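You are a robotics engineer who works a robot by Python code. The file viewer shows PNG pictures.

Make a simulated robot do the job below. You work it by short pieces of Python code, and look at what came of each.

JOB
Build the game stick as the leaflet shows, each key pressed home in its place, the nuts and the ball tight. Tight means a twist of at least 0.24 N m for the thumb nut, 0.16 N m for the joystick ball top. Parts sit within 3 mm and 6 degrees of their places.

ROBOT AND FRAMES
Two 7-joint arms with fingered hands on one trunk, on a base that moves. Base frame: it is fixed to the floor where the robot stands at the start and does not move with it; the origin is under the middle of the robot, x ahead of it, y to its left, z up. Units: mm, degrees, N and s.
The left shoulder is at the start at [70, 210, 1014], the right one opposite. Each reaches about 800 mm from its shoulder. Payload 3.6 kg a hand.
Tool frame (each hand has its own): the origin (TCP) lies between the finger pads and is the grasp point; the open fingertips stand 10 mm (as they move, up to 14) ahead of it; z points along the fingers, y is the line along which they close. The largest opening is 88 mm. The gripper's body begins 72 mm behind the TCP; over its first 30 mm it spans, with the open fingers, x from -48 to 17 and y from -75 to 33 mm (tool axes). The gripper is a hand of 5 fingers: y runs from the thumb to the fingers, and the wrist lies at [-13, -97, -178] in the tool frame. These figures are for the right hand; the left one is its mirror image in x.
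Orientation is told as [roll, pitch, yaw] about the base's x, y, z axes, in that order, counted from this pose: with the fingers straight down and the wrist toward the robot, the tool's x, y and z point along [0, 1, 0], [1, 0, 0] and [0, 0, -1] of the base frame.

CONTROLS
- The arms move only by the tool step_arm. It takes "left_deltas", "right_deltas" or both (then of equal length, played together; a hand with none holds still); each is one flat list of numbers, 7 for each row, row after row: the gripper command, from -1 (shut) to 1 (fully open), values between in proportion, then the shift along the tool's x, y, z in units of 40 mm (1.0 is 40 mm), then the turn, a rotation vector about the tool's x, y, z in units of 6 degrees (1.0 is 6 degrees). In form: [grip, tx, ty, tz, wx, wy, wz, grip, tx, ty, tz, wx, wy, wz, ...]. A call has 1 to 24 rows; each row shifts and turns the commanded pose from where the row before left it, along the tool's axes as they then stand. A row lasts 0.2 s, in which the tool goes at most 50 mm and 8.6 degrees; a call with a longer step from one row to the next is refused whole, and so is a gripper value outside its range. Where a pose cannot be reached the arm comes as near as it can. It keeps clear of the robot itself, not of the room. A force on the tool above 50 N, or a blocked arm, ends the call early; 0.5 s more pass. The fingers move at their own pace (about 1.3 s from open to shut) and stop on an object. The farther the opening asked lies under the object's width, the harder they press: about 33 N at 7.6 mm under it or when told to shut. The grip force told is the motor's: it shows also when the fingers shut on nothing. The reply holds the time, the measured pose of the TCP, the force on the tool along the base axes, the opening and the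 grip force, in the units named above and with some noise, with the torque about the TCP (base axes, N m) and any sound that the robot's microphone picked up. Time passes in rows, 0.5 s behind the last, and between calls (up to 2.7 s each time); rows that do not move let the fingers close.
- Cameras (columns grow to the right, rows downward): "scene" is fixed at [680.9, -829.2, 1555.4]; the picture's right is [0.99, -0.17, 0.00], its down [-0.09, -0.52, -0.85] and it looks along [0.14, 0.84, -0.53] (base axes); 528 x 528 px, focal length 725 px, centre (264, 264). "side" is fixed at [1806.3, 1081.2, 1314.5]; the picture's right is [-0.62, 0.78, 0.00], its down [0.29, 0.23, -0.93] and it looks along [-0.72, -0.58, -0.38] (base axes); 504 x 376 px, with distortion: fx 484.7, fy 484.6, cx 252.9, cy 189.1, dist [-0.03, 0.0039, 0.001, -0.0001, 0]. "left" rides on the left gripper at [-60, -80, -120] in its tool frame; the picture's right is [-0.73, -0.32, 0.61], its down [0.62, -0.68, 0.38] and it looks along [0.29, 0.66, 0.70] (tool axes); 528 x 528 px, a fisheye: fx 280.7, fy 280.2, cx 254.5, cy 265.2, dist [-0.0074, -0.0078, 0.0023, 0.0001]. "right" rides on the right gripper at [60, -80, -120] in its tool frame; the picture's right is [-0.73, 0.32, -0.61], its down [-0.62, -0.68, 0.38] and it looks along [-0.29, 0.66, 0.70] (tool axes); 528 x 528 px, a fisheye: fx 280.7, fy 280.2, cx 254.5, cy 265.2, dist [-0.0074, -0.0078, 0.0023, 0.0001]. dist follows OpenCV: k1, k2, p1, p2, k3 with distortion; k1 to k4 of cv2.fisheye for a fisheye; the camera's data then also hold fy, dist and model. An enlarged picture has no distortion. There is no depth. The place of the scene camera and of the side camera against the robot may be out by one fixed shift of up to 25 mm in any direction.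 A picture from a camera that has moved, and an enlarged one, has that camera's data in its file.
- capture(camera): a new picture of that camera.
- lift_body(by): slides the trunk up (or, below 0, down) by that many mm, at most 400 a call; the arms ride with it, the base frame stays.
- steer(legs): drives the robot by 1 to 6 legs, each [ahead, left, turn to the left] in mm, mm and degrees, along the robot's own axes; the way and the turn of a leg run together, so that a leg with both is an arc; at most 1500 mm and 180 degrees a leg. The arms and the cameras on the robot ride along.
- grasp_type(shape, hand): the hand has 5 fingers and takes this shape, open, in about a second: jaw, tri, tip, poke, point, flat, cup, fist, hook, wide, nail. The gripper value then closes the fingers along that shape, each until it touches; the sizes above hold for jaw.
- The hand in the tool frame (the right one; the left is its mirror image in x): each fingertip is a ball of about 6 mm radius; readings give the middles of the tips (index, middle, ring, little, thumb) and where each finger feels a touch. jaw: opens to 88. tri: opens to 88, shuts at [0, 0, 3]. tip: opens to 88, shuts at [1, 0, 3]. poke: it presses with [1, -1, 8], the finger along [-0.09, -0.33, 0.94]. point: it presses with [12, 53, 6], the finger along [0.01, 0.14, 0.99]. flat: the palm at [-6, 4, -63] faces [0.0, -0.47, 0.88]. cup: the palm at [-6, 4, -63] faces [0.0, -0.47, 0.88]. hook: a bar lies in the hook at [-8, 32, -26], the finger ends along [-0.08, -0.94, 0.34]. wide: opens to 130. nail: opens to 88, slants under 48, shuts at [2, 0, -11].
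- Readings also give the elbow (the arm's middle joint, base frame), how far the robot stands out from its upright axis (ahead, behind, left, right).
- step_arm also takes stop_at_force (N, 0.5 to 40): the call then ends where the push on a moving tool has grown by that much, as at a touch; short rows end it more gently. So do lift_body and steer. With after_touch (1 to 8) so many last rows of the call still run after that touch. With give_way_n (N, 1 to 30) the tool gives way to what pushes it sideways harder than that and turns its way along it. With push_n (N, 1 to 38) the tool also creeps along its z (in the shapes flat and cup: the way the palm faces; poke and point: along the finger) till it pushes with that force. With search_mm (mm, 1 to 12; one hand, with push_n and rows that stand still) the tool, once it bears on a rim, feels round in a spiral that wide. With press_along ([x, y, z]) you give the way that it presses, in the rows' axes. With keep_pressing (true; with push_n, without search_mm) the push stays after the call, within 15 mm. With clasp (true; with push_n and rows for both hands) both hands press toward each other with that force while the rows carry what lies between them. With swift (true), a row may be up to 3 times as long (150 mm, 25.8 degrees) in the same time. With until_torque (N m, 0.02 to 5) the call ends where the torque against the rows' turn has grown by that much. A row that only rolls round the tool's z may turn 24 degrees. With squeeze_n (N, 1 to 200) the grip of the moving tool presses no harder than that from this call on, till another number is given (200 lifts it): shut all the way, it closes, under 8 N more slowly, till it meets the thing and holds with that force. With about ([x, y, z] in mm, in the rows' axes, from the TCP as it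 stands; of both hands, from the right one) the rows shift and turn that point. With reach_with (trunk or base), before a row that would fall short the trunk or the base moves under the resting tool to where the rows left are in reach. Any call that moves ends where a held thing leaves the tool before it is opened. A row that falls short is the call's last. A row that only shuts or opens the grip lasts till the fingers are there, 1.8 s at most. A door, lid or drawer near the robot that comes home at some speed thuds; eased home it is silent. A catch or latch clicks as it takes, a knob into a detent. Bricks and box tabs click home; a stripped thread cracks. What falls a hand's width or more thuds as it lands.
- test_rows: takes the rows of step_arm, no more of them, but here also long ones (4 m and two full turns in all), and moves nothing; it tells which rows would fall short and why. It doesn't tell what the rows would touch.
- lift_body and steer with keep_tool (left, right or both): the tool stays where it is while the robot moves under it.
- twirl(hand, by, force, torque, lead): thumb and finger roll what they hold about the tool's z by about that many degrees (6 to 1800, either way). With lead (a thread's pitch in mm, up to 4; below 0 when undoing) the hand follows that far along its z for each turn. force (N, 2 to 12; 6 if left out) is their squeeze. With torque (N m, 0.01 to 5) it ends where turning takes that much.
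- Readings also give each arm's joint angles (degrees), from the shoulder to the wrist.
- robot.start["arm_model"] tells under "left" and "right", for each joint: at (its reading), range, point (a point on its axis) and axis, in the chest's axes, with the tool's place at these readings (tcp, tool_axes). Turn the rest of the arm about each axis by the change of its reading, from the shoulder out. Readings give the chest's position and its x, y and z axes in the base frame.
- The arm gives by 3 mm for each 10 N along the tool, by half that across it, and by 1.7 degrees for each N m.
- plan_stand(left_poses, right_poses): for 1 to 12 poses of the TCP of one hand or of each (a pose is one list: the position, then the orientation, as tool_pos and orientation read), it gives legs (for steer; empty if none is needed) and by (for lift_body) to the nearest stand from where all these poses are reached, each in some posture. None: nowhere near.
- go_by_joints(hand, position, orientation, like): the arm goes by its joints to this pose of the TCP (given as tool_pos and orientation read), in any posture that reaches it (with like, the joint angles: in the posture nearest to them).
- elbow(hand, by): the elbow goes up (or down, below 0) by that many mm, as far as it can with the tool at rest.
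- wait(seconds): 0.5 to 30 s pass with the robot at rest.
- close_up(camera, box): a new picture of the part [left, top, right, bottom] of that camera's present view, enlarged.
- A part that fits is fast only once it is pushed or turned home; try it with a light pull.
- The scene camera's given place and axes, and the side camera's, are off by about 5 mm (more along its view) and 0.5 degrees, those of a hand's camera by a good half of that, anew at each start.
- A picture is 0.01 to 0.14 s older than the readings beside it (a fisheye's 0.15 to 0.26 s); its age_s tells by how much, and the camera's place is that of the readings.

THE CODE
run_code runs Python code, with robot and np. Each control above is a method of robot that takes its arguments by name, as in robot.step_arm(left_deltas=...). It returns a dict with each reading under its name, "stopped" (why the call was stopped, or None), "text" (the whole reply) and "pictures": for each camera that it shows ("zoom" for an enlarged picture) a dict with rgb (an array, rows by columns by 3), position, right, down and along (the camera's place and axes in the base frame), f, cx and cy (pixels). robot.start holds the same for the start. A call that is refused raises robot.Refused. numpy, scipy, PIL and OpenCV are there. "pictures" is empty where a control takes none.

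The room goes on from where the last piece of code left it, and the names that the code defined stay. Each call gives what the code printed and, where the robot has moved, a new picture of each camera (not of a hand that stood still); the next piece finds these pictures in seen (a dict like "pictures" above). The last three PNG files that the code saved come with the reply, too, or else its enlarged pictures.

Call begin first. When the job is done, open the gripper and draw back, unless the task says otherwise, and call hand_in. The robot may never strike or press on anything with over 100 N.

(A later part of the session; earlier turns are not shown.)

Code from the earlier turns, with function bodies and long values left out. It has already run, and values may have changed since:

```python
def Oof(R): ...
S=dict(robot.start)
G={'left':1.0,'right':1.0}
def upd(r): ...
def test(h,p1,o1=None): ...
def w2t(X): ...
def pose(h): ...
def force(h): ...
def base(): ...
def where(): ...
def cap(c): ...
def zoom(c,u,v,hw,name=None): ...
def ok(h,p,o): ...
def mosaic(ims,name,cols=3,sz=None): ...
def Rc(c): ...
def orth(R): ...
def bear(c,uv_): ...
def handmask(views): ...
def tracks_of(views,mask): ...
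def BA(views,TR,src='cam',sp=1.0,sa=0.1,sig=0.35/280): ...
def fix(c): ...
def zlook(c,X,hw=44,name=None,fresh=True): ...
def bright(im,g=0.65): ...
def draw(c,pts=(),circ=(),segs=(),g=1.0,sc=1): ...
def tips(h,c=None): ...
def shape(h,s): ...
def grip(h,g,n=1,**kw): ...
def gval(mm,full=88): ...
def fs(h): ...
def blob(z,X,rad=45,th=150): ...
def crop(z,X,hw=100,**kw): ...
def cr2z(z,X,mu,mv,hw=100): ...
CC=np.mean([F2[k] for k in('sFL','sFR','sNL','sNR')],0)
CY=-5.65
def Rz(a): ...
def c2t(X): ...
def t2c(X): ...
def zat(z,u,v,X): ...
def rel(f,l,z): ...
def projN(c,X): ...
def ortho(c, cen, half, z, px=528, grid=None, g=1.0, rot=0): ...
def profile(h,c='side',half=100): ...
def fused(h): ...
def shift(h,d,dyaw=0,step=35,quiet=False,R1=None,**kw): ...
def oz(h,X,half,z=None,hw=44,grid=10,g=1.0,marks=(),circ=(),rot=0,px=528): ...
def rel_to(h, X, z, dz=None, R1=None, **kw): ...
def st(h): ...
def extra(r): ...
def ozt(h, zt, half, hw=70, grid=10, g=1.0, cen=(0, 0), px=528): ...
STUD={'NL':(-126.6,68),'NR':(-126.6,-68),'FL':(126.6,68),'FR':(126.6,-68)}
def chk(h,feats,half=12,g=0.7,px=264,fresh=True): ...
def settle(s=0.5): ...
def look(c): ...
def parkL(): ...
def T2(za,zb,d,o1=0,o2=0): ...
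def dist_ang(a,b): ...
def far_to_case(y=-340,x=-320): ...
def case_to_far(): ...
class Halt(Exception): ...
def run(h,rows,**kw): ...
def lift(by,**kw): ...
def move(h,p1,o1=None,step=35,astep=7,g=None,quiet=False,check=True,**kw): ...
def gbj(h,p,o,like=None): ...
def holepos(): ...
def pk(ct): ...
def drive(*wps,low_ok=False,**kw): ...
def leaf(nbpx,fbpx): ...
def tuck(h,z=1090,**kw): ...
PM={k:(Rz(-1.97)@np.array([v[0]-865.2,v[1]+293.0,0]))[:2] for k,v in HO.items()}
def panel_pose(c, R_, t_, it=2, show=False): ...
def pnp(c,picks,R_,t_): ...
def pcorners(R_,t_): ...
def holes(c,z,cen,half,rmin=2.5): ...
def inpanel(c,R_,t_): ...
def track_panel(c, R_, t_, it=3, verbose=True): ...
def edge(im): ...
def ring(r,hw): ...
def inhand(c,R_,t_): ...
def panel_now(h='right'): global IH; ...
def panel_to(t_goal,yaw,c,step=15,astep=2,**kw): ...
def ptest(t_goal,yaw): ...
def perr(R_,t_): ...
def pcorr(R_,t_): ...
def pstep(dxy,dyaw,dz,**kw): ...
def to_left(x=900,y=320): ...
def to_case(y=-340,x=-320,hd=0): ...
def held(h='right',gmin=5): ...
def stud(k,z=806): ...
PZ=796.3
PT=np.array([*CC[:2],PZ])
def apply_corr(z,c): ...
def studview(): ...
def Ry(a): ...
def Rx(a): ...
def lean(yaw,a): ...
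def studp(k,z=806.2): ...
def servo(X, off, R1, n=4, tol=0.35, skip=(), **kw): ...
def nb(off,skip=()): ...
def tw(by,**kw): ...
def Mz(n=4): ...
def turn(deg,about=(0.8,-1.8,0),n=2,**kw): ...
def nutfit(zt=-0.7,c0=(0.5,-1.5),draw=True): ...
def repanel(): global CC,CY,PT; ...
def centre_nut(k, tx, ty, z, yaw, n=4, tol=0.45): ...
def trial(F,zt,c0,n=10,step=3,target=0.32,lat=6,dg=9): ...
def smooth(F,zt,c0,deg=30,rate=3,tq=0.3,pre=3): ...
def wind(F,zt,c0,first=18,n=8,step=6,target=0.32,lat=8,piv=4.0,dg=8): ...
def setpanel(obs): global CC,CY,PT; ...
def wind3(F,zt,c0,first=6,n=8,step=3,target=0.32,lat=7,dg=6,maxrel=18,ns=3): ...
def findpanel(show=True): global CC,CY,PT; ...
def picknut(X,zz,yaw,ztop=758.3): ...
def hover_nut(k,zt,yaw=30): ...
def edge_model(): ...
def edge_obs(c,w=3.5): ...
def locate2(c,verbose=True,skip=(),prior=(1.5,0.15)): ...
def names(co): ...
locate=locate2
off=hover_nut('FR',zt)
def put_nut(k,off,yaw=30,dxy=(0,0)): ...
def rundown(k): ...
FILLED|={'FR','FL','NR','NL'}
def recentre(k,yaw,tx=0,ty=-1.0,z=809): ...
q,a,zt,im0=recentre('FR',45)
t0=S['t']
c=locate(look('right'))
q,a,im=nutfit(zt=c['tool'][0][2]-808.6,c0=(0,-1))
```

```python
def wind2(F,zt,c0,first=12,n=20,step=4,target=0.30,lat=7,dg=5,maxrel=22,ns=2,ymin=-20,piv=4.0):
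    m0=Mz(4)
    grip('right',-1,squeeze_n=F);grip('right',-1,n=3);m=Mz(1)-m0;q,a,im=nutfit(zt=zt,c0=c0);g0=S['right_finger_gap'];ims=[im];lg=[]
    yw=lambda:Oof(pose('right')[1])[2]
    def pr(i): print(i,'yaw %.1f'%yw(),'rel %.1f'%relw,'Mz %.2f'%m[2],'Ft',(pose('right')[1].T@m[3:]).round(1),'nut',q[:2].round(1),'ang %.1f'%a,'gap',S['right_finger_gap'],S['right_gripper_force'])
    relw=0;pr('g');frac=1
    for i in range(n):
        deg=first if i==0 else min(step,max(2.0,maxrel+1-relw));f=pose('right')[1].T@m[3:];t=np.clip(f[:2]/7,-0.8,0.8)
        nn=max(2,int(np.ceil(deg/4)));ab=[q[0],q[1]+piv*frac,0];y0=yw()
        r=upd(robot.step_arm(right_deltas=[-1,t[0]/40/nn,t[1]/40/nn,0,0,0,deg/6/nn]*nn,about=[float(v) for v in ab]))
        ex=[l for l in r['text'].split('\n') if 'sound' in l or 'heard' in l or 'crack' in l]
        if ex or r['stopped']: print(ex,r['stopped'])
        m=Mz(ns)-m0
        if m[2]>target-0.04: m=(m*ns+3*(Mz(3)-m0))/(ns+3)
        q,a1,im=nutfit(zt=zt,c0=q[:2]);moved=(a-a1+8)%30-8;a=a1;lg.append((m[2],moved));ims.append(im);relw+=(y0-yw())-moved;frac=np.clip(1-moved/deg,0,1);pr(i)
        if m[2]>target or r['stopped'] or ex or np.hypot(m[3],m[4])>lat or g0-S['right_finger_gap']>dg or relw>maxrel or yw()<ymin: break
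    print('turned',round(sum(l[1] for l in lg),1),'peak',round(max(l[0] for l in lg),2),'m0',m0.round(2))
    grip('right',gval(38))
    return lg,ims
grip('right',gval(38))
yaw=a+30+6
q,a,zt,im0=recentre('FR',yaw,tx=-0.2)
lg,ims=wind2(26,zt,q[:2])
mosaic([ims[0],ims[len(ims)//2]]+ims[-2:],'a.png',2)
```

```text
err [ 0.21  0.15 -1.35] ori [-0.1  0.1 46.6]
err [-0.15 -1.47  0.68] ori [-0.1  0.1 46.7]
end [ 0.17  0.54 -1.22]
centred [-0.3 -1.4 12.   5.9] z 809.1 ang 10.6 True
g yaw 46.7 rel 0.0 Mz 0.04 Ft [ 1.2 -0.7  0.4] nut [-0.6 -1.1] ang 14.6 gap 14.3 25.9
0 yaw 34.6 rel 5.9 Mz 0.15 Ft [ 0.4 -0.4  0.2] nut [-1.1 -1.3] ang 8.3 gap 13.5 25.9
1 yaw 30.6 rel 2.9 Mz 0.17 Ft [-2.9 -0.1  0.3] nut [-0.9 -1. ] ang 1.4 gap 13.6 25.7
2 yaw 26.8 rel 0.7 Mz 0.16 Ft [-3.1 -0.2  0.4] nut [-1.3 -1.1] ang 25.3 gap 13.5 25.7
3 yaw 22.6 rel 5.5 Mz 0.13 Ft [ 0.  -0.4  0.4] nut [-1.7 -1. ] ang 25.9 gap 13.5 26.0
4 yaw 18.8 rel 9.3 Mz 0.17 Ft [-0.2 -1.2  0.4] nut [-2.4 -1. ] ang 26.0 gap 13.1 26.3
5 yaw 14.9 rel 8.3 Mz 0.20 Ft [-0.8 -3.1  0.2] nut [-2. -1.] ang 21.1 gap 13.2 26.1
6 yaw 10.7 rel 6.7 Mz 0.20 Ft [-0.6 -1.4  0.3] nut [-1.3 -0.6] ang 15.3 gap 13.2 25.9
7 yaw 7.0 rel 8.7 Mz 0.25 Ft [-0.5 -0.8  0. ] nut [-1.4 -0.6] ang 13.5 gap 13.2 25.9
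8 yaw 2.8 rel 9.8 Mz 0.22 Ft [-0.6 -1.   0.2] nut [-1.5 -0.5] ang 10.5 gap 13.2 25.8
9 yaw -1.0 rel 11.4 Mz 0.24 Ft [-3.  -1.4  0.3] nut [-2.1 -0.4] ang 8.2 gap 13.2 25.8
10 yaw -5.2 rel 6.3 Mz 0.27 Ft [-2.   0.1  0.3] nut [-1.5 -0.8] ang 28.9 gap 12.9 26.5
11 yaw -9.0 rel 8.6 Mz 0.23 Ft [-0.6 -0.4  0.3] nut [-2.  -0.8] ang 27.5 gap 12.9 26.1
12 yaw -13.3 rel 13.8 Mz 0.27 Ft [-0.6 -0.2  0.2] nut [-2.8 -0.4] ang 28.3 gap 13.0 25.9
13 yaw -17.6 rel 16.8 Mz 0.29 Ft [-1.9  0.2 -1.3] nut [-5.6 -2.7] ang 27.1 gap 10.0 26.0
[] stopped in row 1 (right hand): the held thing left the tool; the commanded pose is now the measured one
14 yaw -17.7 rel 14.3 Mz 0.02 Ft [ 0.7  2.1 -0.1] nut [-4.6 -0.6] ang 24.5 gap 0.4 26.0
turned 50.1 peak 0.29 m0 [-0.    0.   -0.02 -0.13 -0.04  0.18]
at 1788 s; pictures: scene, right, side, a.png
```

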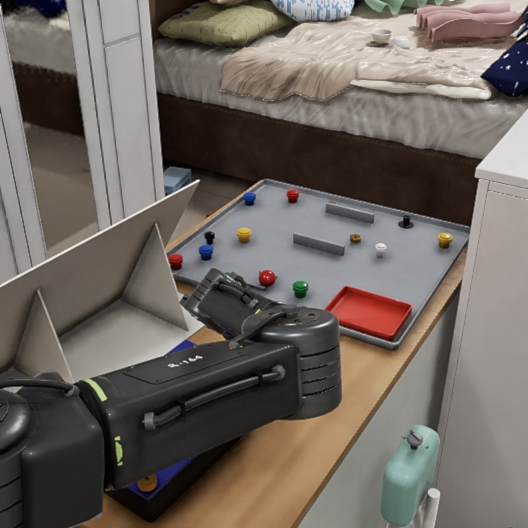

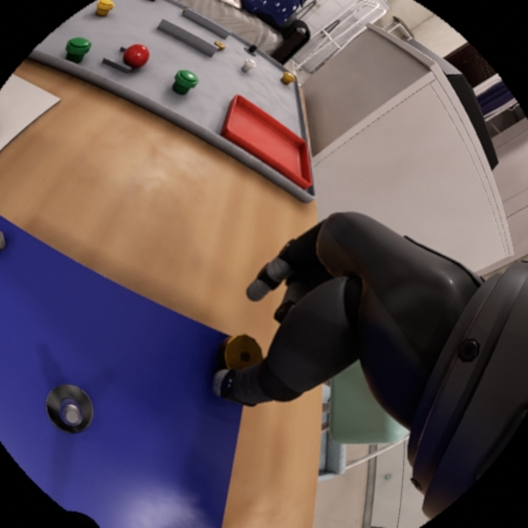

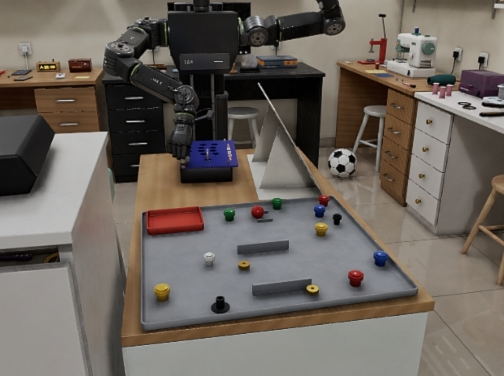

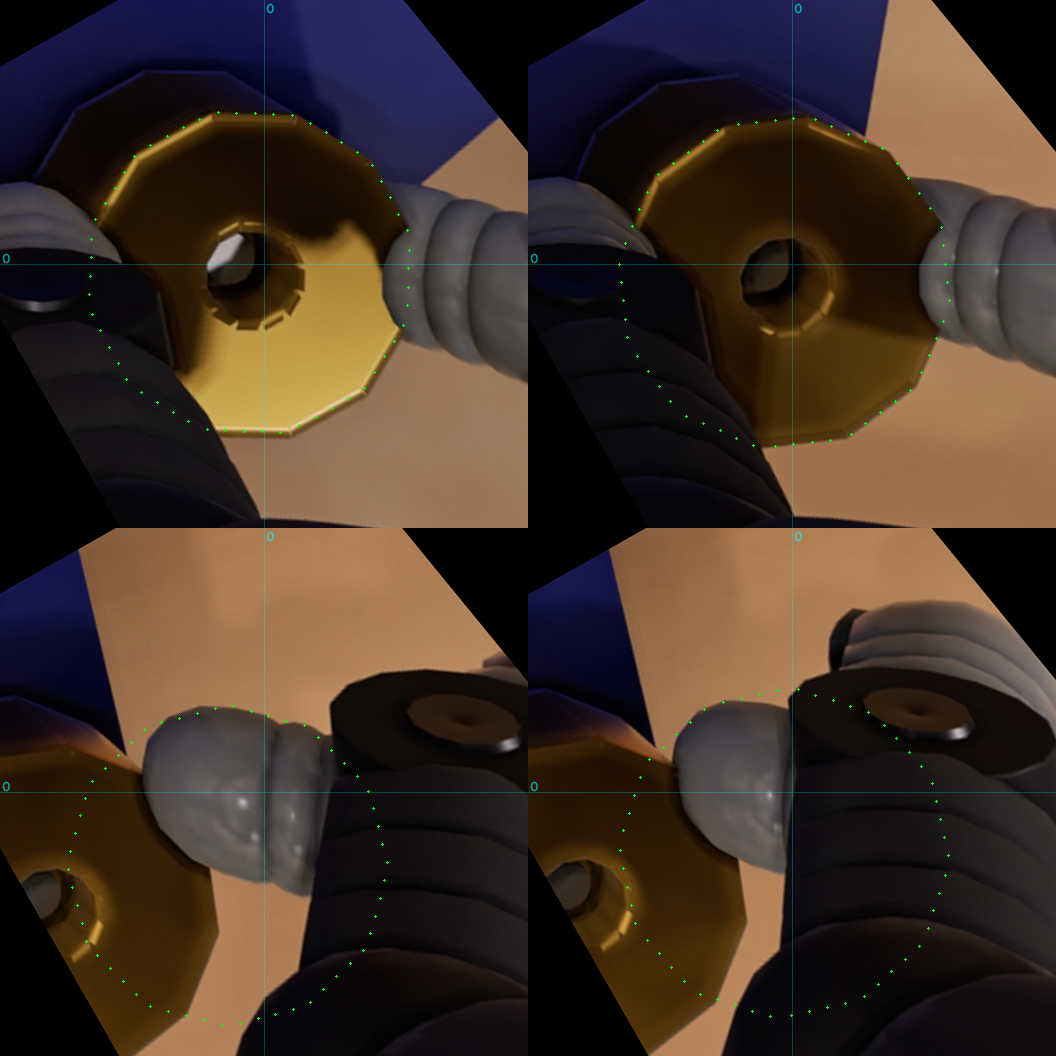

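```python
shift('right',[0,0,55],quiet=True,stop_at_force=4)
move('right',c2t([-30,-60,880]),[0,0,5],quiet=True)
findpanel();c=locate(look('right'));print(studp('FR').round(1),studp('FL').round(1))
mosaic([ortho(c,(200,-340),190,PZ,px=600,grid=20)],'a.png',1)
```

```text
coarse (np.float64(31.30085072732674), np.float64(-2.0), -16, 2)
panel moved [ 1.8 -0. ] yaw 0.06 tilt [0.1 0.2] z 795.3
[ 184.1 -366.     0. ] -4.48
locate2 [-0.4  -0.22  0.96  0.01 -0.03 -0.02] 204 {np.str_('x0'): 13, np.str_('y0'): 46, np.str_('F1'): 12, np.str_('B1'): 12, np.str_('B3'): 8, np.str_('F3'): 11, np.str_('F4'): 11, np.str_('y1'): 29, np.str_('S2'): 11, np.str_('S1'): 12, np.str_('J'): 12, np.str_('B2'): 9, np.str_('B4'): 7, np.str_('F2'): 11}
[ 305.4 -445.4  806.2] [ 316.3 -309.3  806.2]
at 1793 s; pictures: scene, right, side, a.png
```

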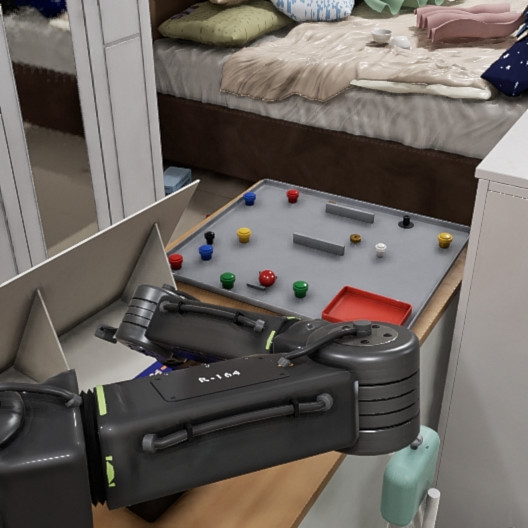

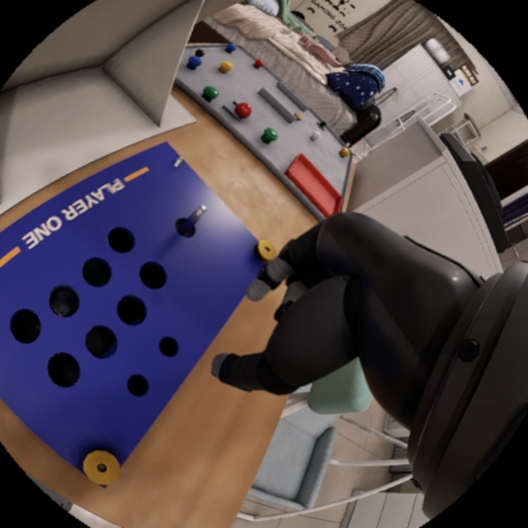

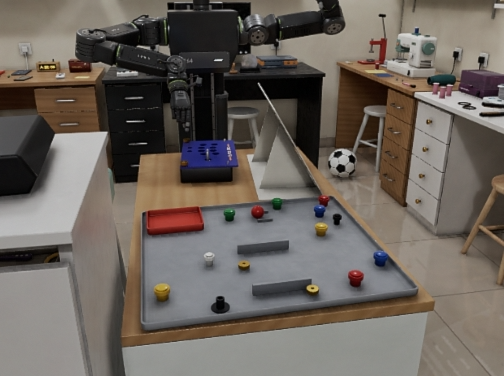

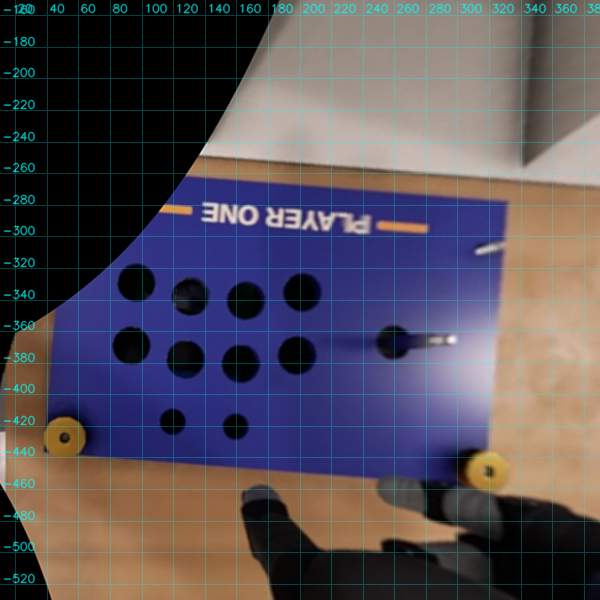

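```python
def dragcase(k,d,yaw=10,dyaw=0):
    global CC,PT
    shape('right','tri');grip('right',gval(42),squeeze_n=14)
    move('right',studp(k,860),[0,0,yaw],quiet=True);move('right',studp(k,822),[0,0,yaw],quiet=True)
    servo(studp(k,809),np.array([0,1.0,0]),[0,0,yaw],tol=0.9,n=3,stop_at_force=3)
    grip('right',-1,squeeze_n=14);grip('right',-1,n=3)
    shift('right',[d[0],d[1],0],dyaw=dyaw,step=3,stop_at_force=16)
    grip('right',gval(42));shift('right',[0,0,60],quiet=True,stop_at_force=4)
    CC=CC+np.array([d[0],d[1],0])*0.8;PT=np.r_[CC[:2],PZ]
    move('right',c2t([-30,-60,880]),[0,0,5],quiet=True);findpanel()
dragcase('FR',(28,-18))
shape('right','tip');grip('right',gval(38))
```

```text
tri [[6.8, 49.0, 1.9], [-8.1, 44.8, 5.0], [-20.7, -6.6, -46.6], [-30.3, -7.0, -52.7], [-0.1, -50.0, 0.8]] 86.0
err [ -2.37  -1.38 -12.16] ori [-0.3 -0.1 10.3]
err [ 0.38  1.03 -0.22] ori [ 0.1 -0.  10.4]
err [-0.12 -0.45  0.47] ori [0.1 0.1 9.9]
right pos [ 321.1 -455.2  807.4] ori [0.1 0.2 9.9] F [-1.2 -0.1  0. ] M [-0.02 -0.01  0.  ] gap 6.6 gf 14.2 STOP stopped in row 8 (right hand): the held thing left the tool; the commanded pose is now the measured one
Traceback (most recent call last):
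  File "code180", line 7, in dragcase
    shift('right',[d[0],d[1],0],dyaw=dyaw,step=3,stop_at_force=16)
    ~~~~~^^^^^^^^^^^^^^^^^^^^^^^^^^^^^^^^^^^^^^^^^^^^^^^^^^^^^^^^^
  File "code34", line 5, in shift
    p,R=pose(h);return move(h,p+np.array(d,float),R1 if R1 is not None else Rz(dyaw)@R,step=step,quiet=quiet,**kw)
                       ~~~~^^^^^^^^^^^^^^^^^^^^^^^^^^^^^^^^^^^^^^^^^^^^^^^^^^^^^^^^^^^^^^^^^^^^^^^^^^^^^^^^^^^^^^^
  File "code71", line 9, in move
    r=run(h,mkrows(p0,Ra,p1,Rb,G[h],step,astep),**kw)
  File "code64", line 14, in run
    st(h);raise Halt(r['stopped'])
          ^^^^^^^^^^^^^^^^^^^^^^^^
Halt: stopped in row 8 (right hand): the held thing left the tool; the commanded pose is now the measured one
at 1806 s; pictures: scene, right, side
```

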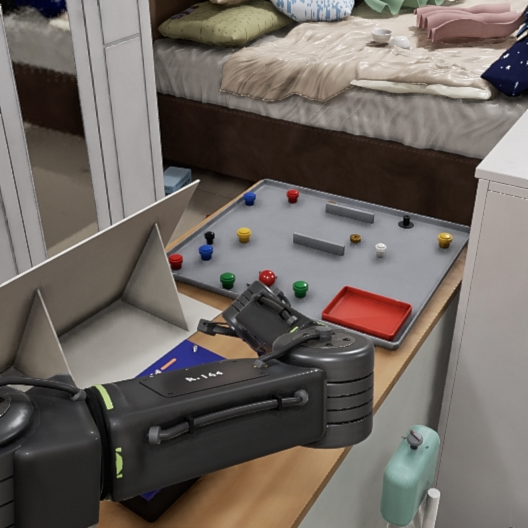

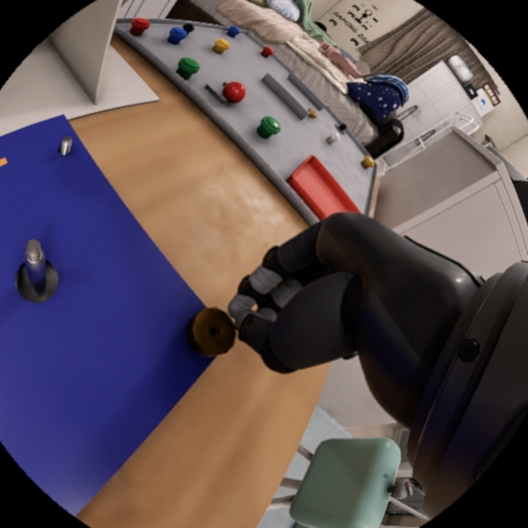

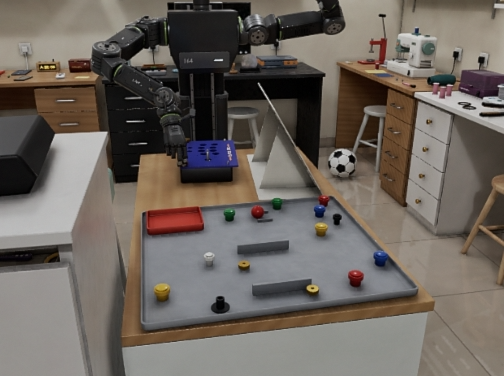

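```python
shift('right',[3,-2,60],quiet=True,stop_at_force=4)
move('right',c2t([-30,-60,880]),[0,0,5],quiet=True);findpanel()
shape('right','poke');print(S['right_fingertips'])
def slidecase(hole,d,yaw=5):
    global CC,PT
    tipo=np.array(S['right_fingertips'][0]);H_=c2t([*PM[hole][:2],0]);u=np.array([d[0],d[1],0.])/np.hypot(*d)
    move('right',H_+[0,0,830],[0,0,yaw],quiet=True)
    servo(H_+[0,0,808]+2*u,tipo,[0,0,yaw],tol=1.2,n=2,stop_at_force=3)
    r=shift('right',[0,0,-15],step=3,stop_at_force=3)
    if r['stopped']: raise Halt('touched')
    shift('right',np.r_[d,0]+4*u,step=3,stop_at_force=20)
    shift('right',-4*u,quiet=True);shift('right',[0,0,60],quiet=True,stop_at_force=4)
    CC=CC+np.array([d[0],d[1],0])*0.9;PT=np.r_[CC[:2],PZ]
    move('right',c2t([-30,-60,880]),[0,0,5],quiet=True);findpanel()
slidecase('B1',np.array([210,-383])-CC[:2])
```

```text
coarse (np.float64(30.953948651339893), np.float64(1.0), 0, 0)
panel moved [ 1.3 -0.8] yaw -0.89 tilt [0.1 0.1] z 796.3
[ 185.4 -366.8    0. ] -4.38
poke [[0.9, 6.7, 4.9], [-7.1, -2.8, -37.5], [-20.5, -5.5, -41.9], [-32.3, -7.1, -47.4], [9.7, 0.9, -31.6]] 0.0
[[0.9, 6.7, 4.9], [-7.1, -2.8, -37.5], [-20.5, -5.5, -41.9], [-32.3, -7.1, -47.4], [9.7, 0.9, -31.6]]
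err [ -5.51  -3.6  -19.75] ori [ 0.1 -0.   5.2]
err [-0.87 -0.5  -0.59] ori [ 0.1 -0.   5.2]
right pos [ 194.3 -378.5  798. ] ori [0.3 0.  5.2] F [ 0.1 -0.   0.5] M [-0.02 -0.01  0.02] gap 0.0 gf 0.0 
right pos [ 220.  -392.9  795. ] ori [0.  0.  4.8] F [-6.2  4.5 -7.3] M [ 0.09  0.13 -0.06] gap 0.0 gf 0.0 
coarse (np.float64(31.415519863216833), np.float64(1.0), -14, 4)
panel moved [ 1.6 -0.1] yaw -0.96 tilt [0.3 0.4] z 796.4
[ 195.1 -377.5    0. ] -4.34
at 1826 s; pictures: scene, right, side
```

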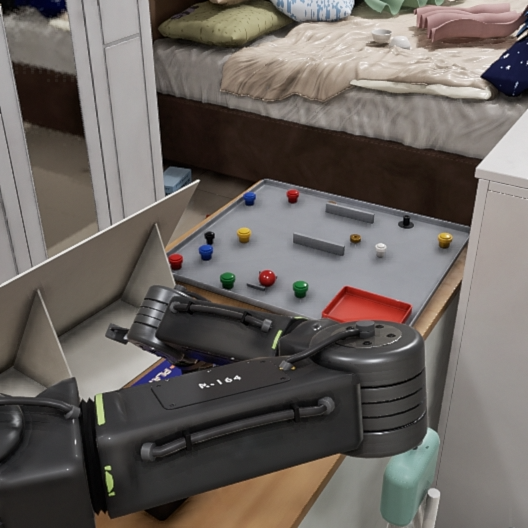

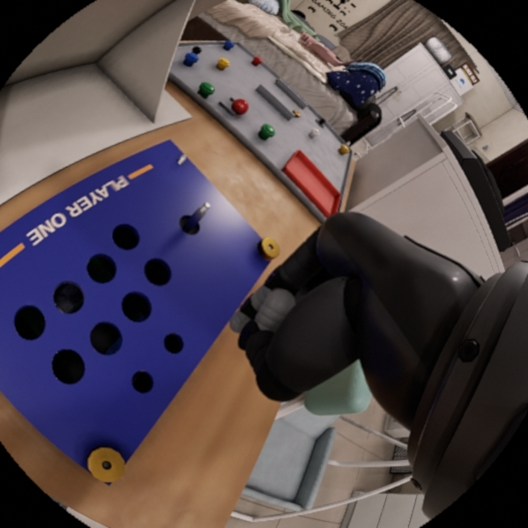

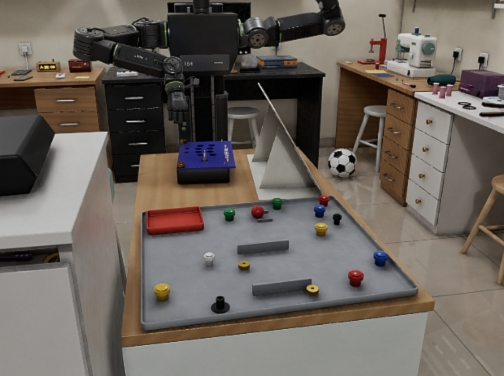

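```python
slidecase('B1',np.array([24,-8.]))
shape('right','tip');grip('right',gval(38))
move('right',studp('FR',860),[0,0,35],quiet=True);move('right',studp('FR',820),[0,0,35],quiet=True)
q,a,zt,im0=recentre('FR',35,tx=-0.2);print((a-CY)%30)
```

```text
err [  1.21  -4.18 -17.8 ] ori [0.  0.2 5.4]
err [-1.26  0.01  1.  ] ori [-0.3 -0.1  5. ]
end [-0.43  0.1  -0.5 ]
right pos [ 212.  -388.   796.7] ori [0.2 0.1 5. ] F [ 0.2  0.5 -0.6] M [-0.01  0.03 -0.03] gap 0.0 gf 0.0 
right pos [ 242.7 -397.7  804.3] ori [ 0.3 -0.3  4.9] F [ 3. -1. 12.] M [0.04 0.08 0.01] gap 0.0 gf 0.0 
coarse (np.float64(31.59390470558254), np.float64(1.0), -16, 8)
panel moved [ 0.2 -0.7] yaw -0.76 tilt [0.1 0.2] z 796.4
[ 200.9 -377.4    0. ] -4.1
tip [[-0.7, 43.2, 4.3], [-7.1, -2.8, -39.9], [-21.6, -5.6, -46.8], [-30.6, -8.0, -51.8], [-0.3, -47.3, 1.9]] 79.5
err [ -0.63  -0.82 -11.08] ori [ 0.1 -0.2 35. ]
err [0.08 0.51 0.16] ori [ 0.1 -0.2 34.9]
centred [-0.4 -1.8 12.2 13.4] z 809.1 ang 21.5 True
25.601380981325345
at 1850 s; pictures: scene, right, side, 2400_zoom.png, 2405_zoom.png, 2410_zoom.png
```

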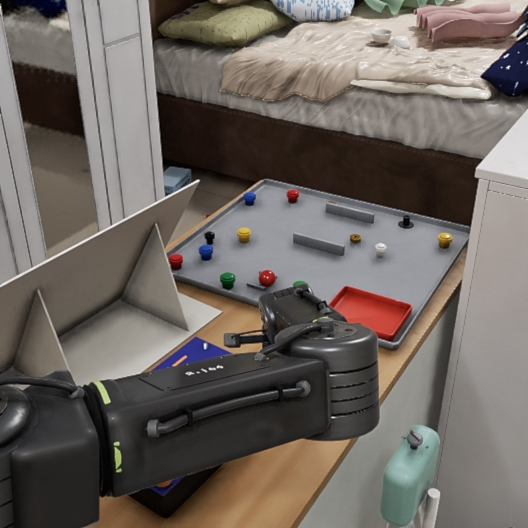

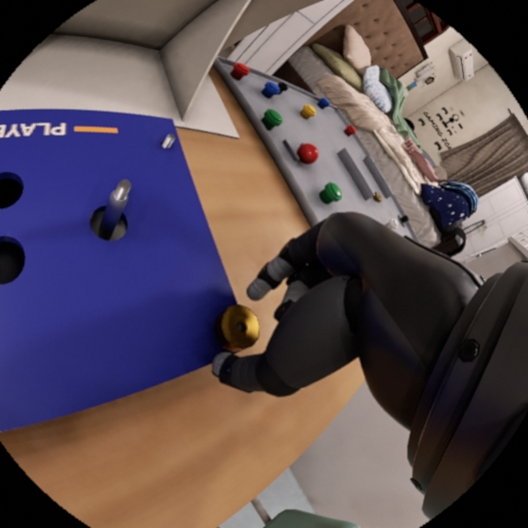

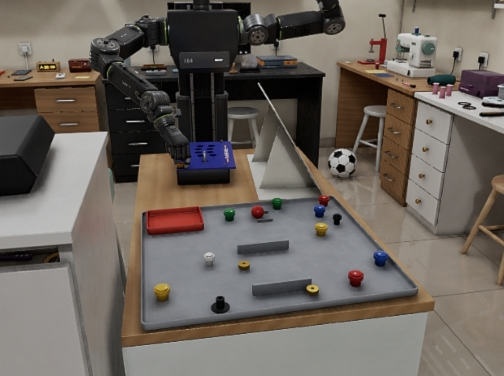

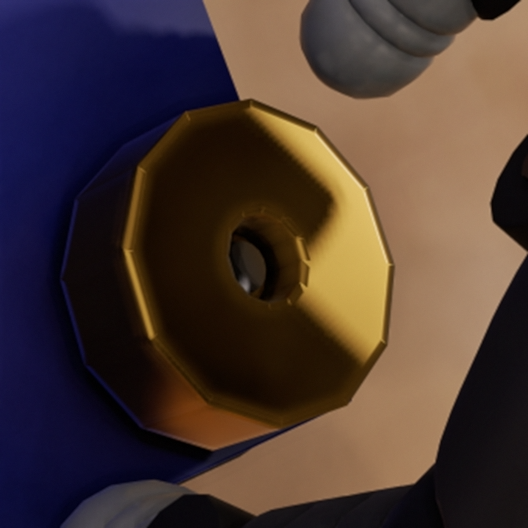

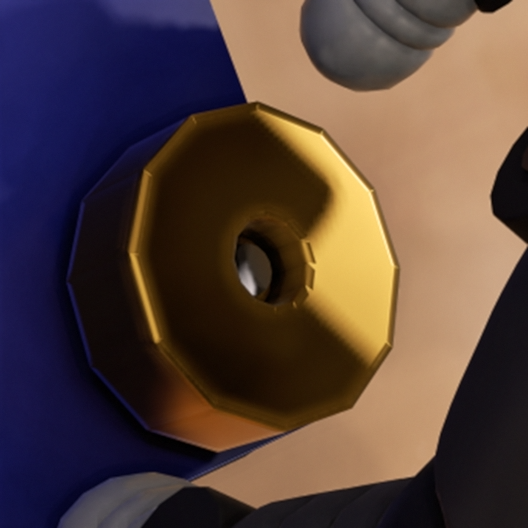

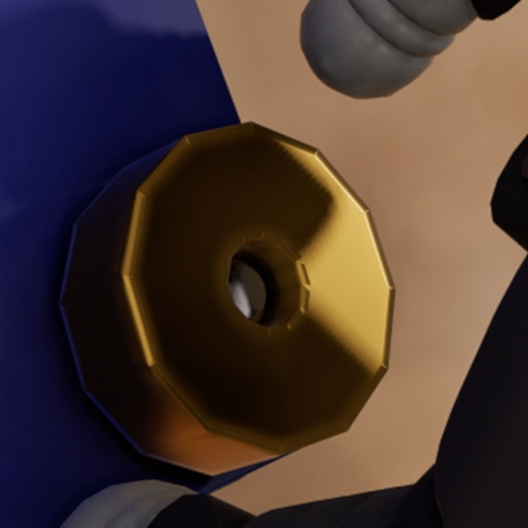

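```python
def stroke(k,a,F=30,deg=24,rate=4,tq=0.32,base=30,ph=5,tx=-0.3,piv=2.0):
    yaw=a+ph+30*np.round((base-a-ph)/30)
    p,R=pose('right');move('right',p,[0,0,yaw],quiet=True)
    q,a,zt,im0=centre_nut(k,tx,-1.0,808.9,yaw,n=4,tol=0.5)
    grip('right',-1,squeeze_n=F);grip('right',-1,n=2);mg=S['right_moment'][2]
    r=upd(robot.step_arm(right_deltas=[-1,0,0,0,0,0,rate/6]*int(round(deg/rate)),about=[float(q[0]),float(q[1]+piv),0],until_torque=float(np.clip(tq-mg*0.5,0.1,0.45))))
    ex=[l for l in r['text'].split('\n') if 'sound' in l or 'heard' in l or 'crack' in l]
    ms=[S['right_moment'][2]];y1=Oof(pose('right')[1])[2];f=pose('right')[1].T@force('right');gap=S['right_finger_gap']
    z_=upd(robot.wait(seconds=0.5));ms.append(S['right_moment'][2])
    r2=upd(robot.step_arm(right_deltas=[gval(38),0,0,0,0,0,0]));G['right']=gval(38)
    q1,a1,im=nutfit(zt=zt,c0=(q[0]-1,q[1]));moved=(a-a1+6)%30-6
    print('stroke yaw %.1f->%.1f'%(yaw,y1),'M grip',mg,'end',ms,'F',f.round(1),'gap',gap,'nut turned %.1f'%moved,q1[:2].round(1),ex,(r['stopped'] or '')[:90])
    return a1,np.mean(ms),moved,r['stopped'],im,q1
ims=[]
for i in range(3):
    a,m,moved,stp,im,q1=stroke('FR',a);ims.append(im)
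    if stp or m>0.31 or np.hypot(q1[0]+1,q1[1]+1)>3: break
mosaic(ims,'a.png',2)
```

```text
centred [-0.1 -1.5 12.2  5. ] z 808.9 ang 21.5 True
stroke yaw 26.5->2.7 M grip -0.02 end [0.13, 0.16] F [ 2.  -1.8 -0.3] gap 15.5 nut turned 0.4 [-1.3 -1.6] [] 
centred [ 0.2 -0.9 12.2  4.6] z 808.2 ang 21.8 True
stroke yaw 26.1->3.3 M grip 0.05 end [-0.04, 0.02] F [-1.4  1.6 -0.5] gap 0.0 nut turned 19.0 [ 0.6 -2.5] [] stopped in row 6 (right hand): the held thing left the tool; the commanded pose is now the
at 1872 s; pictures: scene, right, side, a.png
```

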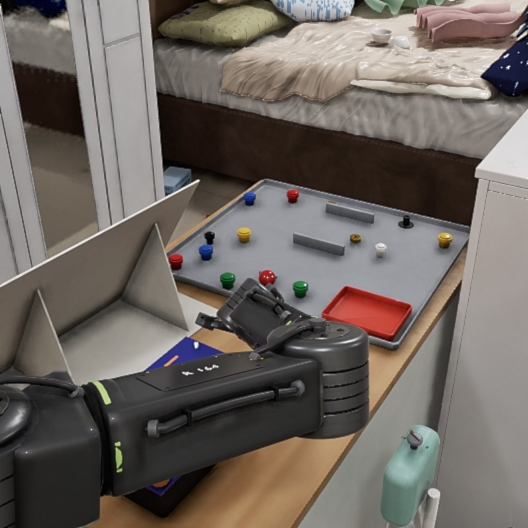

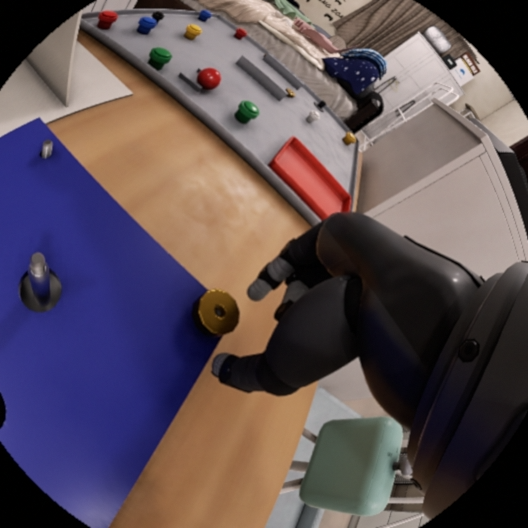

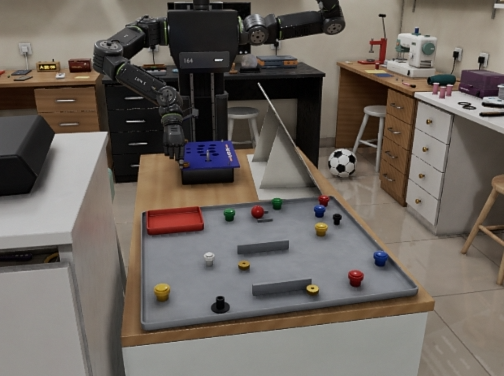

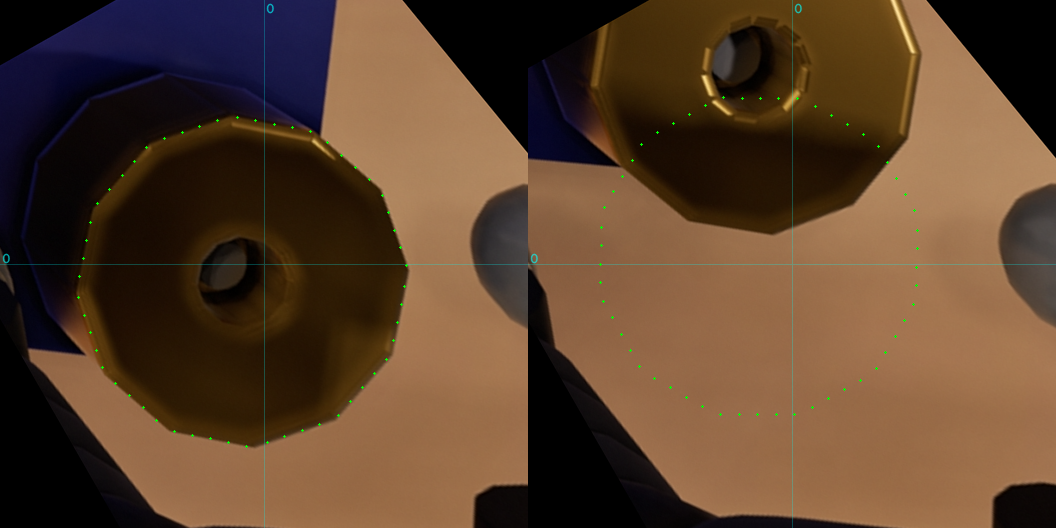

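```python
shift('right',[0,0,55],quiet=True,stop_at_force=4)
move('right',c2t([-30,-60,880]),[0,0,5],quiet=True);findpanel()
move('right',studp('FR',860),[0,0,35],quiet=True);move('right',studp('FR',820),[0,0,35],quiet=True)
q,a,zt,im0=recentre('FR',35,tx=-0.2);print((a-CY)%30)
b=zlook('side',studp('FR',812),9);mosaic([im0,b['rgb']],'a.png',2)
```

```text
coarse (np.float64(31.51935321982609), np.float64(3.0), -6, 10)
panel moved [ 1.  -1.5] yaw -0.72 tilt [0.2 0.2] z 796.1
[ 196.  -368.9    0. ] -1.82
err [  1.16   0.47 -10.25] ori [-0.1 -0.1 34.8]
err [-0.54 -0.54  0.77] ori [-0.   0.  34.8]
centred [-0.1 -1.4 12.2 11.4] z 808.2 ang 23.4 True
25.238167121816392
at 1881 s; pictures: scene, right, side, a.png
```

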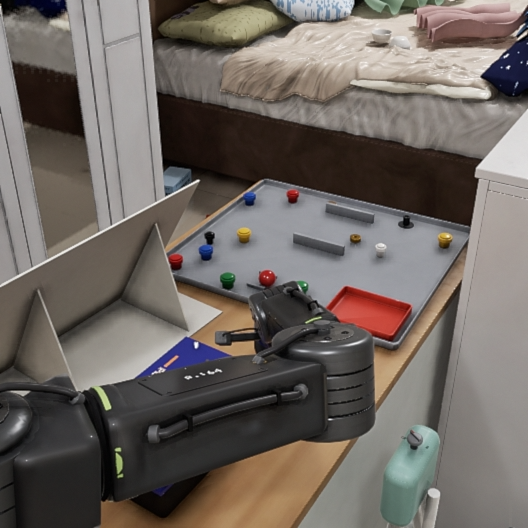

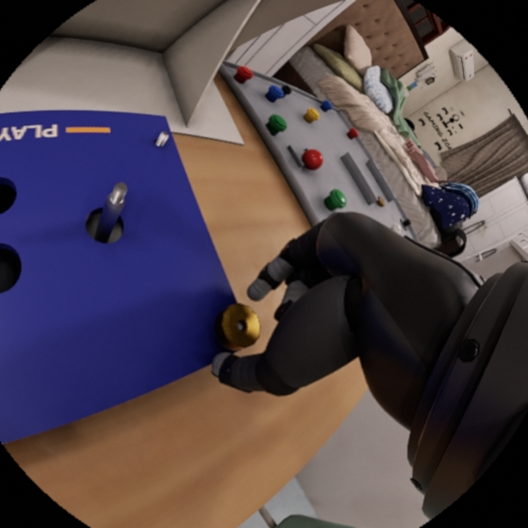

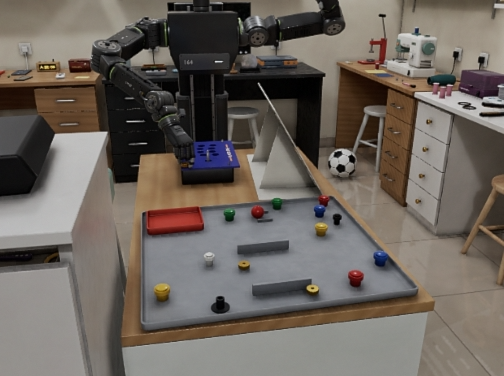

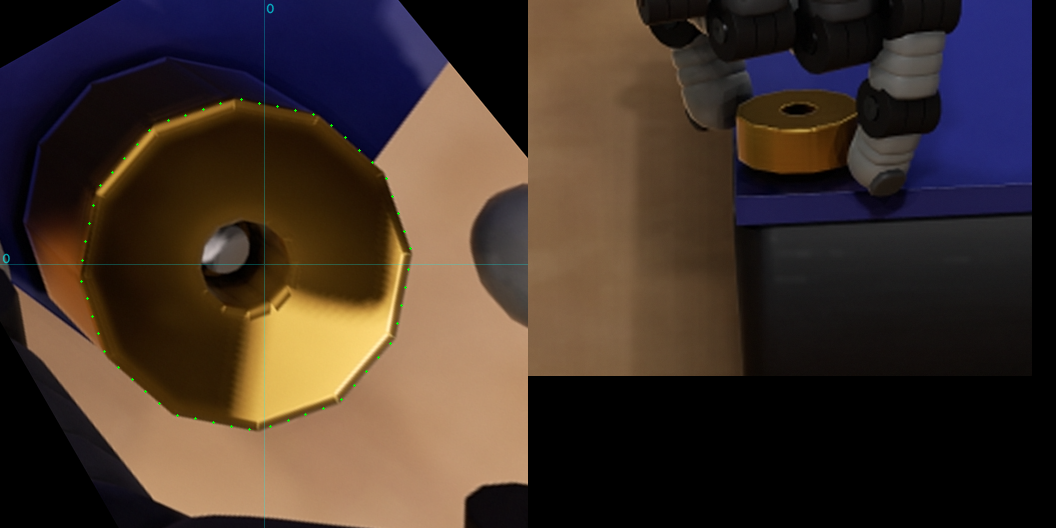

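```python
def wind4(k,a,F=27,base=35,ph=2,first=6,n=24,step=3,target=0.32,lat=6,maxrel=17,ns=2,ymin=-10,tx=-0.8,z=809.1):
    yaw=a+ph+30*np.round((base-a-ph)/30)
    p,R=pose('right');move('right',p,[0,0,yaw],quiet=True)
    q,a,zt,im0=centre_nut(k,tx*0.5,-1.0,z,yaw,n=4,tol=0.5)
    m0=Mz(3);m0[:3]*=0.5
    grip('right',-1,squeeze_n=F);grip('right',-1,n=3);m=Mz(1)-m0;q,a,im=nutfit(zt=zt,c0=q[:2]);ims=[im];lg=[]
    yw=lambda:Oof(pose('right')[1])[2]
    relw=-((yw()-a+15)%30-15)
    def pr(i): print(i,'yaw %.1f'%yw(),'rel %.1f'%relw,'Mz %.2f'%m[2],'Ft',(pose('right')[1].T@m[3:]).round(1),'nut',q[:2].round(1),'ang %.1f'%a,'gap',S['right_finger_gap'])
    pr('g')
    for i in range(n):
        deg=first if i==0 else (step if m[2]>0.2 else step+2);f=pose('right')[1].T@m[3:];t=np.clip(f[:2]/10,-0.6,0.6);t[0]+=np.clip(0.4*(q[0]-tx),-0.6,0.6)
        nn=2;y0=yw()
        r=upd(robot.step_arm(right_deltas=[-1,t[0]/40/nn,t[1]/40/nn,0,0,0,deg/6/nn]*nn,about=[float(q[0]),float(q[1]),0]))
        ex=[l for l in r['text'].split('\n') if 'sound' in l or 'heard' in l or 'crack' in l]
        if ex or r['stopped']: print(ex,r['stopped'])
        m=Mz(ns)-m0;m[2]=(m[2]*ns+r['right_moment'][2]-m0[2])/(ns+1)
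        q,a1,im=nutfit(zt=zt,c0=q[:2]);moved=(a-a1+8)%30-8;a=a1;lg.append((m[2],moved));ims.append(im);relw+=(y0-yw())-moved;pr(i)
        if m[2]>target or r['stopped'] or ex or np.hypot(m[3],m[4])>lat or abs(q[0]-tx)>2.2 or relw>maxrel or yw()<ymin: break
    grip('right',gval(38))
    q,a,im=nutfit(zt=zt,c0=q[:2])
    print('turned',round(sum(l[1] for l in lg),1),'peak',round(max(l[0] for l in lg),2),'m0',m0[2].round(3),'after',q[:2].round(1),round(a,1))
    mosaic([ims[0],ims[len(ims)//2]]+ims[-2:],'a.png',2)
    return a,lg
a,lg=wind4('FR',a)
```

```text
centred [-0.5 -1.2 12.2  1.8] z 808.8 ang 23.6 True
g yaw 25.4 rel -1.5 Mz -0.06 Ft [-0.4 -0.7 -0.4] nut [-0.4 -1.1] ang 23.9 gap 16.7
0 yaw 19.8 rel 4.4 Mz 0.01 Ft [ 0.9 -1.5 -0.3] nut [-0.8 -1.1] ang 24.2 gap 16.4
1 yaw 15.0 rel 8.3 Mz 0.13 Ft [-0.2 -0.6 -0.3] nut [-1.  -0.9] ang 23.3 gap 15.6
2 yaw 10.3 rel 12.5 Mz 0.24 Ft [-0.6 -0.7 -0.2] nut [-1.  -0.8] ang 22.8 gap 15.6
[] stopped in row 2 (right hand): the held thing left the tool; the commanded pose is now the measured one
3 yaw 7.0 rel 21.9 Mz 0.06 Ft [-0.9 -2.3 -1.2] nut [-2.  -2.4] ang 28.9 gap 0.0
turned -5.0 peak 0.24 m0 0.005 after [-2.  -2.4] 29.4
at 1900 s; pictures: scene, right, side, a.png
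```

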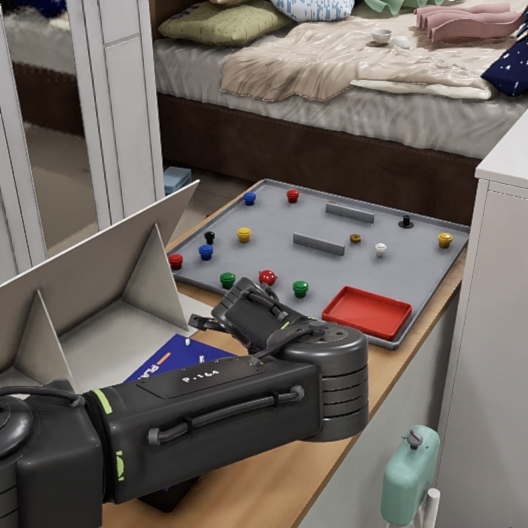

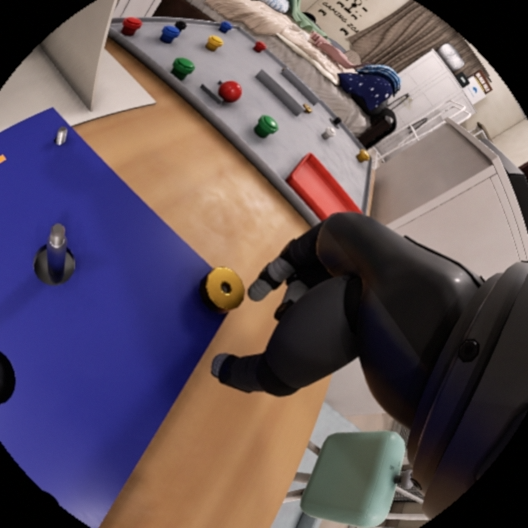

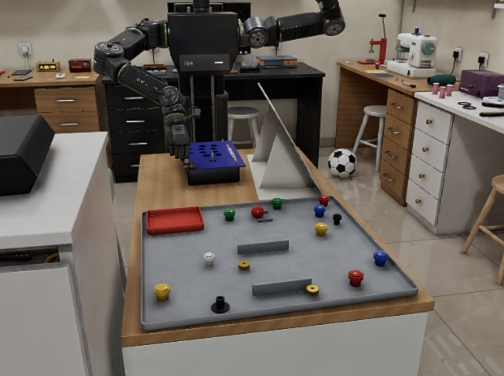

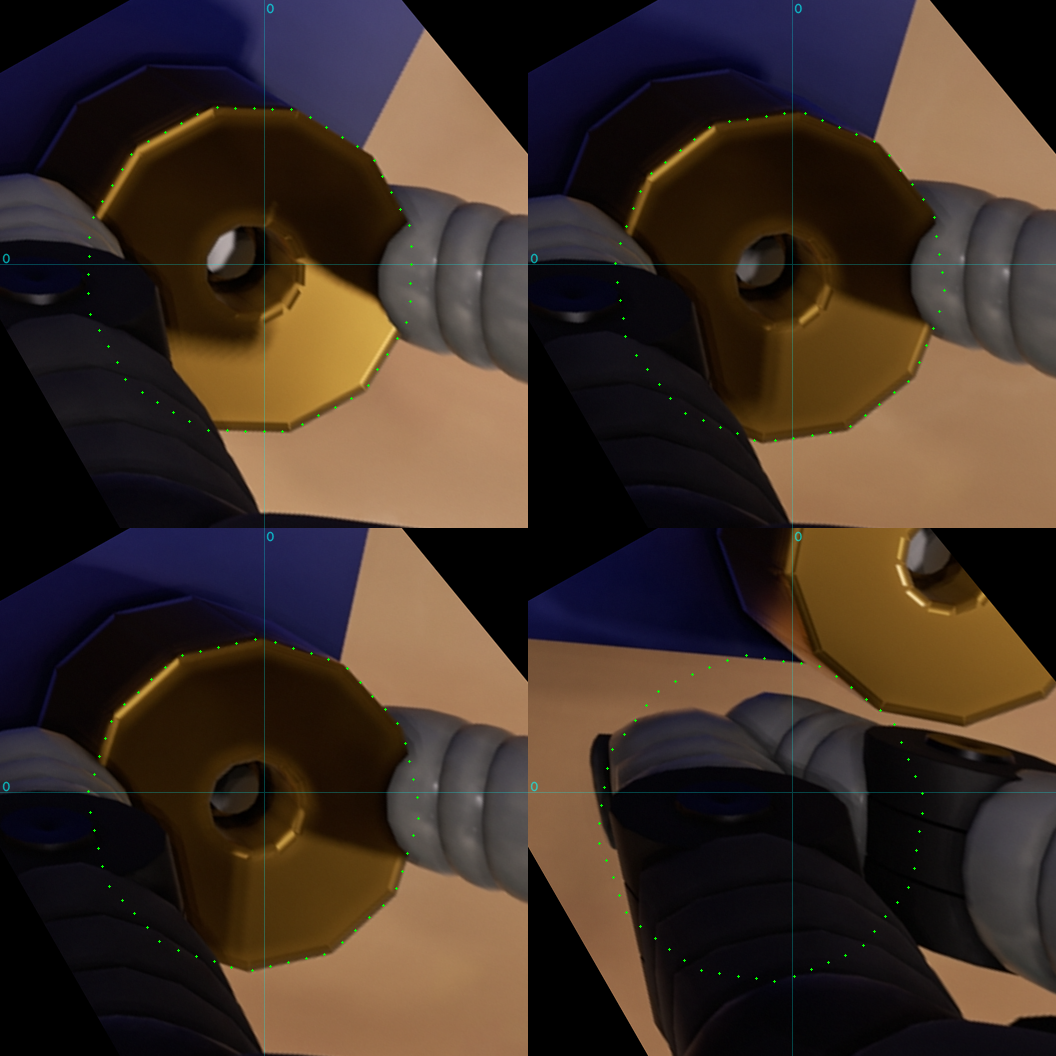

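```python
shift('right',[0,0,55],quiet=True,stop_at_force=4)
move('right',c2t([-30,-60,880]),[0,0,5],quiet=True);findpanel()
print({k:studp(k).round() for k in STUD})
for yw in (0,-20,20):
    print(yw,test('left',[-60,-300,1000],[0,0,yw])[:120].replace('\n',' '))
print(S['left_elbow'],w2t(S['left_elbow']),w2t(S['chest position']))
```

```text
coarse (np.float64(30.09789015342202), np.float64(5.0), 4, 10)
panel moved [ 0.2 -0.2] yaw -0.92 tilt [ 0.2 -0. ] z 796.3
[ 200.2 -359.1    0. ] 2.26
{'NL': array([  72., -297.,  806.]), 'NR': array([  77., -433.,  806.]), 'FL': array([ 325., -287.,  806.]), 'FR': array([ 330., -424.,  806.])}
0 left hand would fall short: row 3, 4, 5, 6, 7, 8, 9, 10 (row 3: joint 1, 4, 6 at its end (1 is at the shoulder); short b
-20 left hand would fall short: row 4, 5, 6, 7, 8, 9, 10 (row 4: joint 4, 6 at its end (1 is at the shoulder); short by 49.0
20 left hand would fall short: row 2, 3, 4, 5, 6, 7, 8, 9, 10 (row 2: joint 1, 6 at its end (1 is at the shoulder); short b
[23.7, 53.0, 1197.3] [-198.64  181.36 1197.3 ] [-301.63 -329.98 1146.3 ]
at 1905 s; pictures: scene, right, side
```

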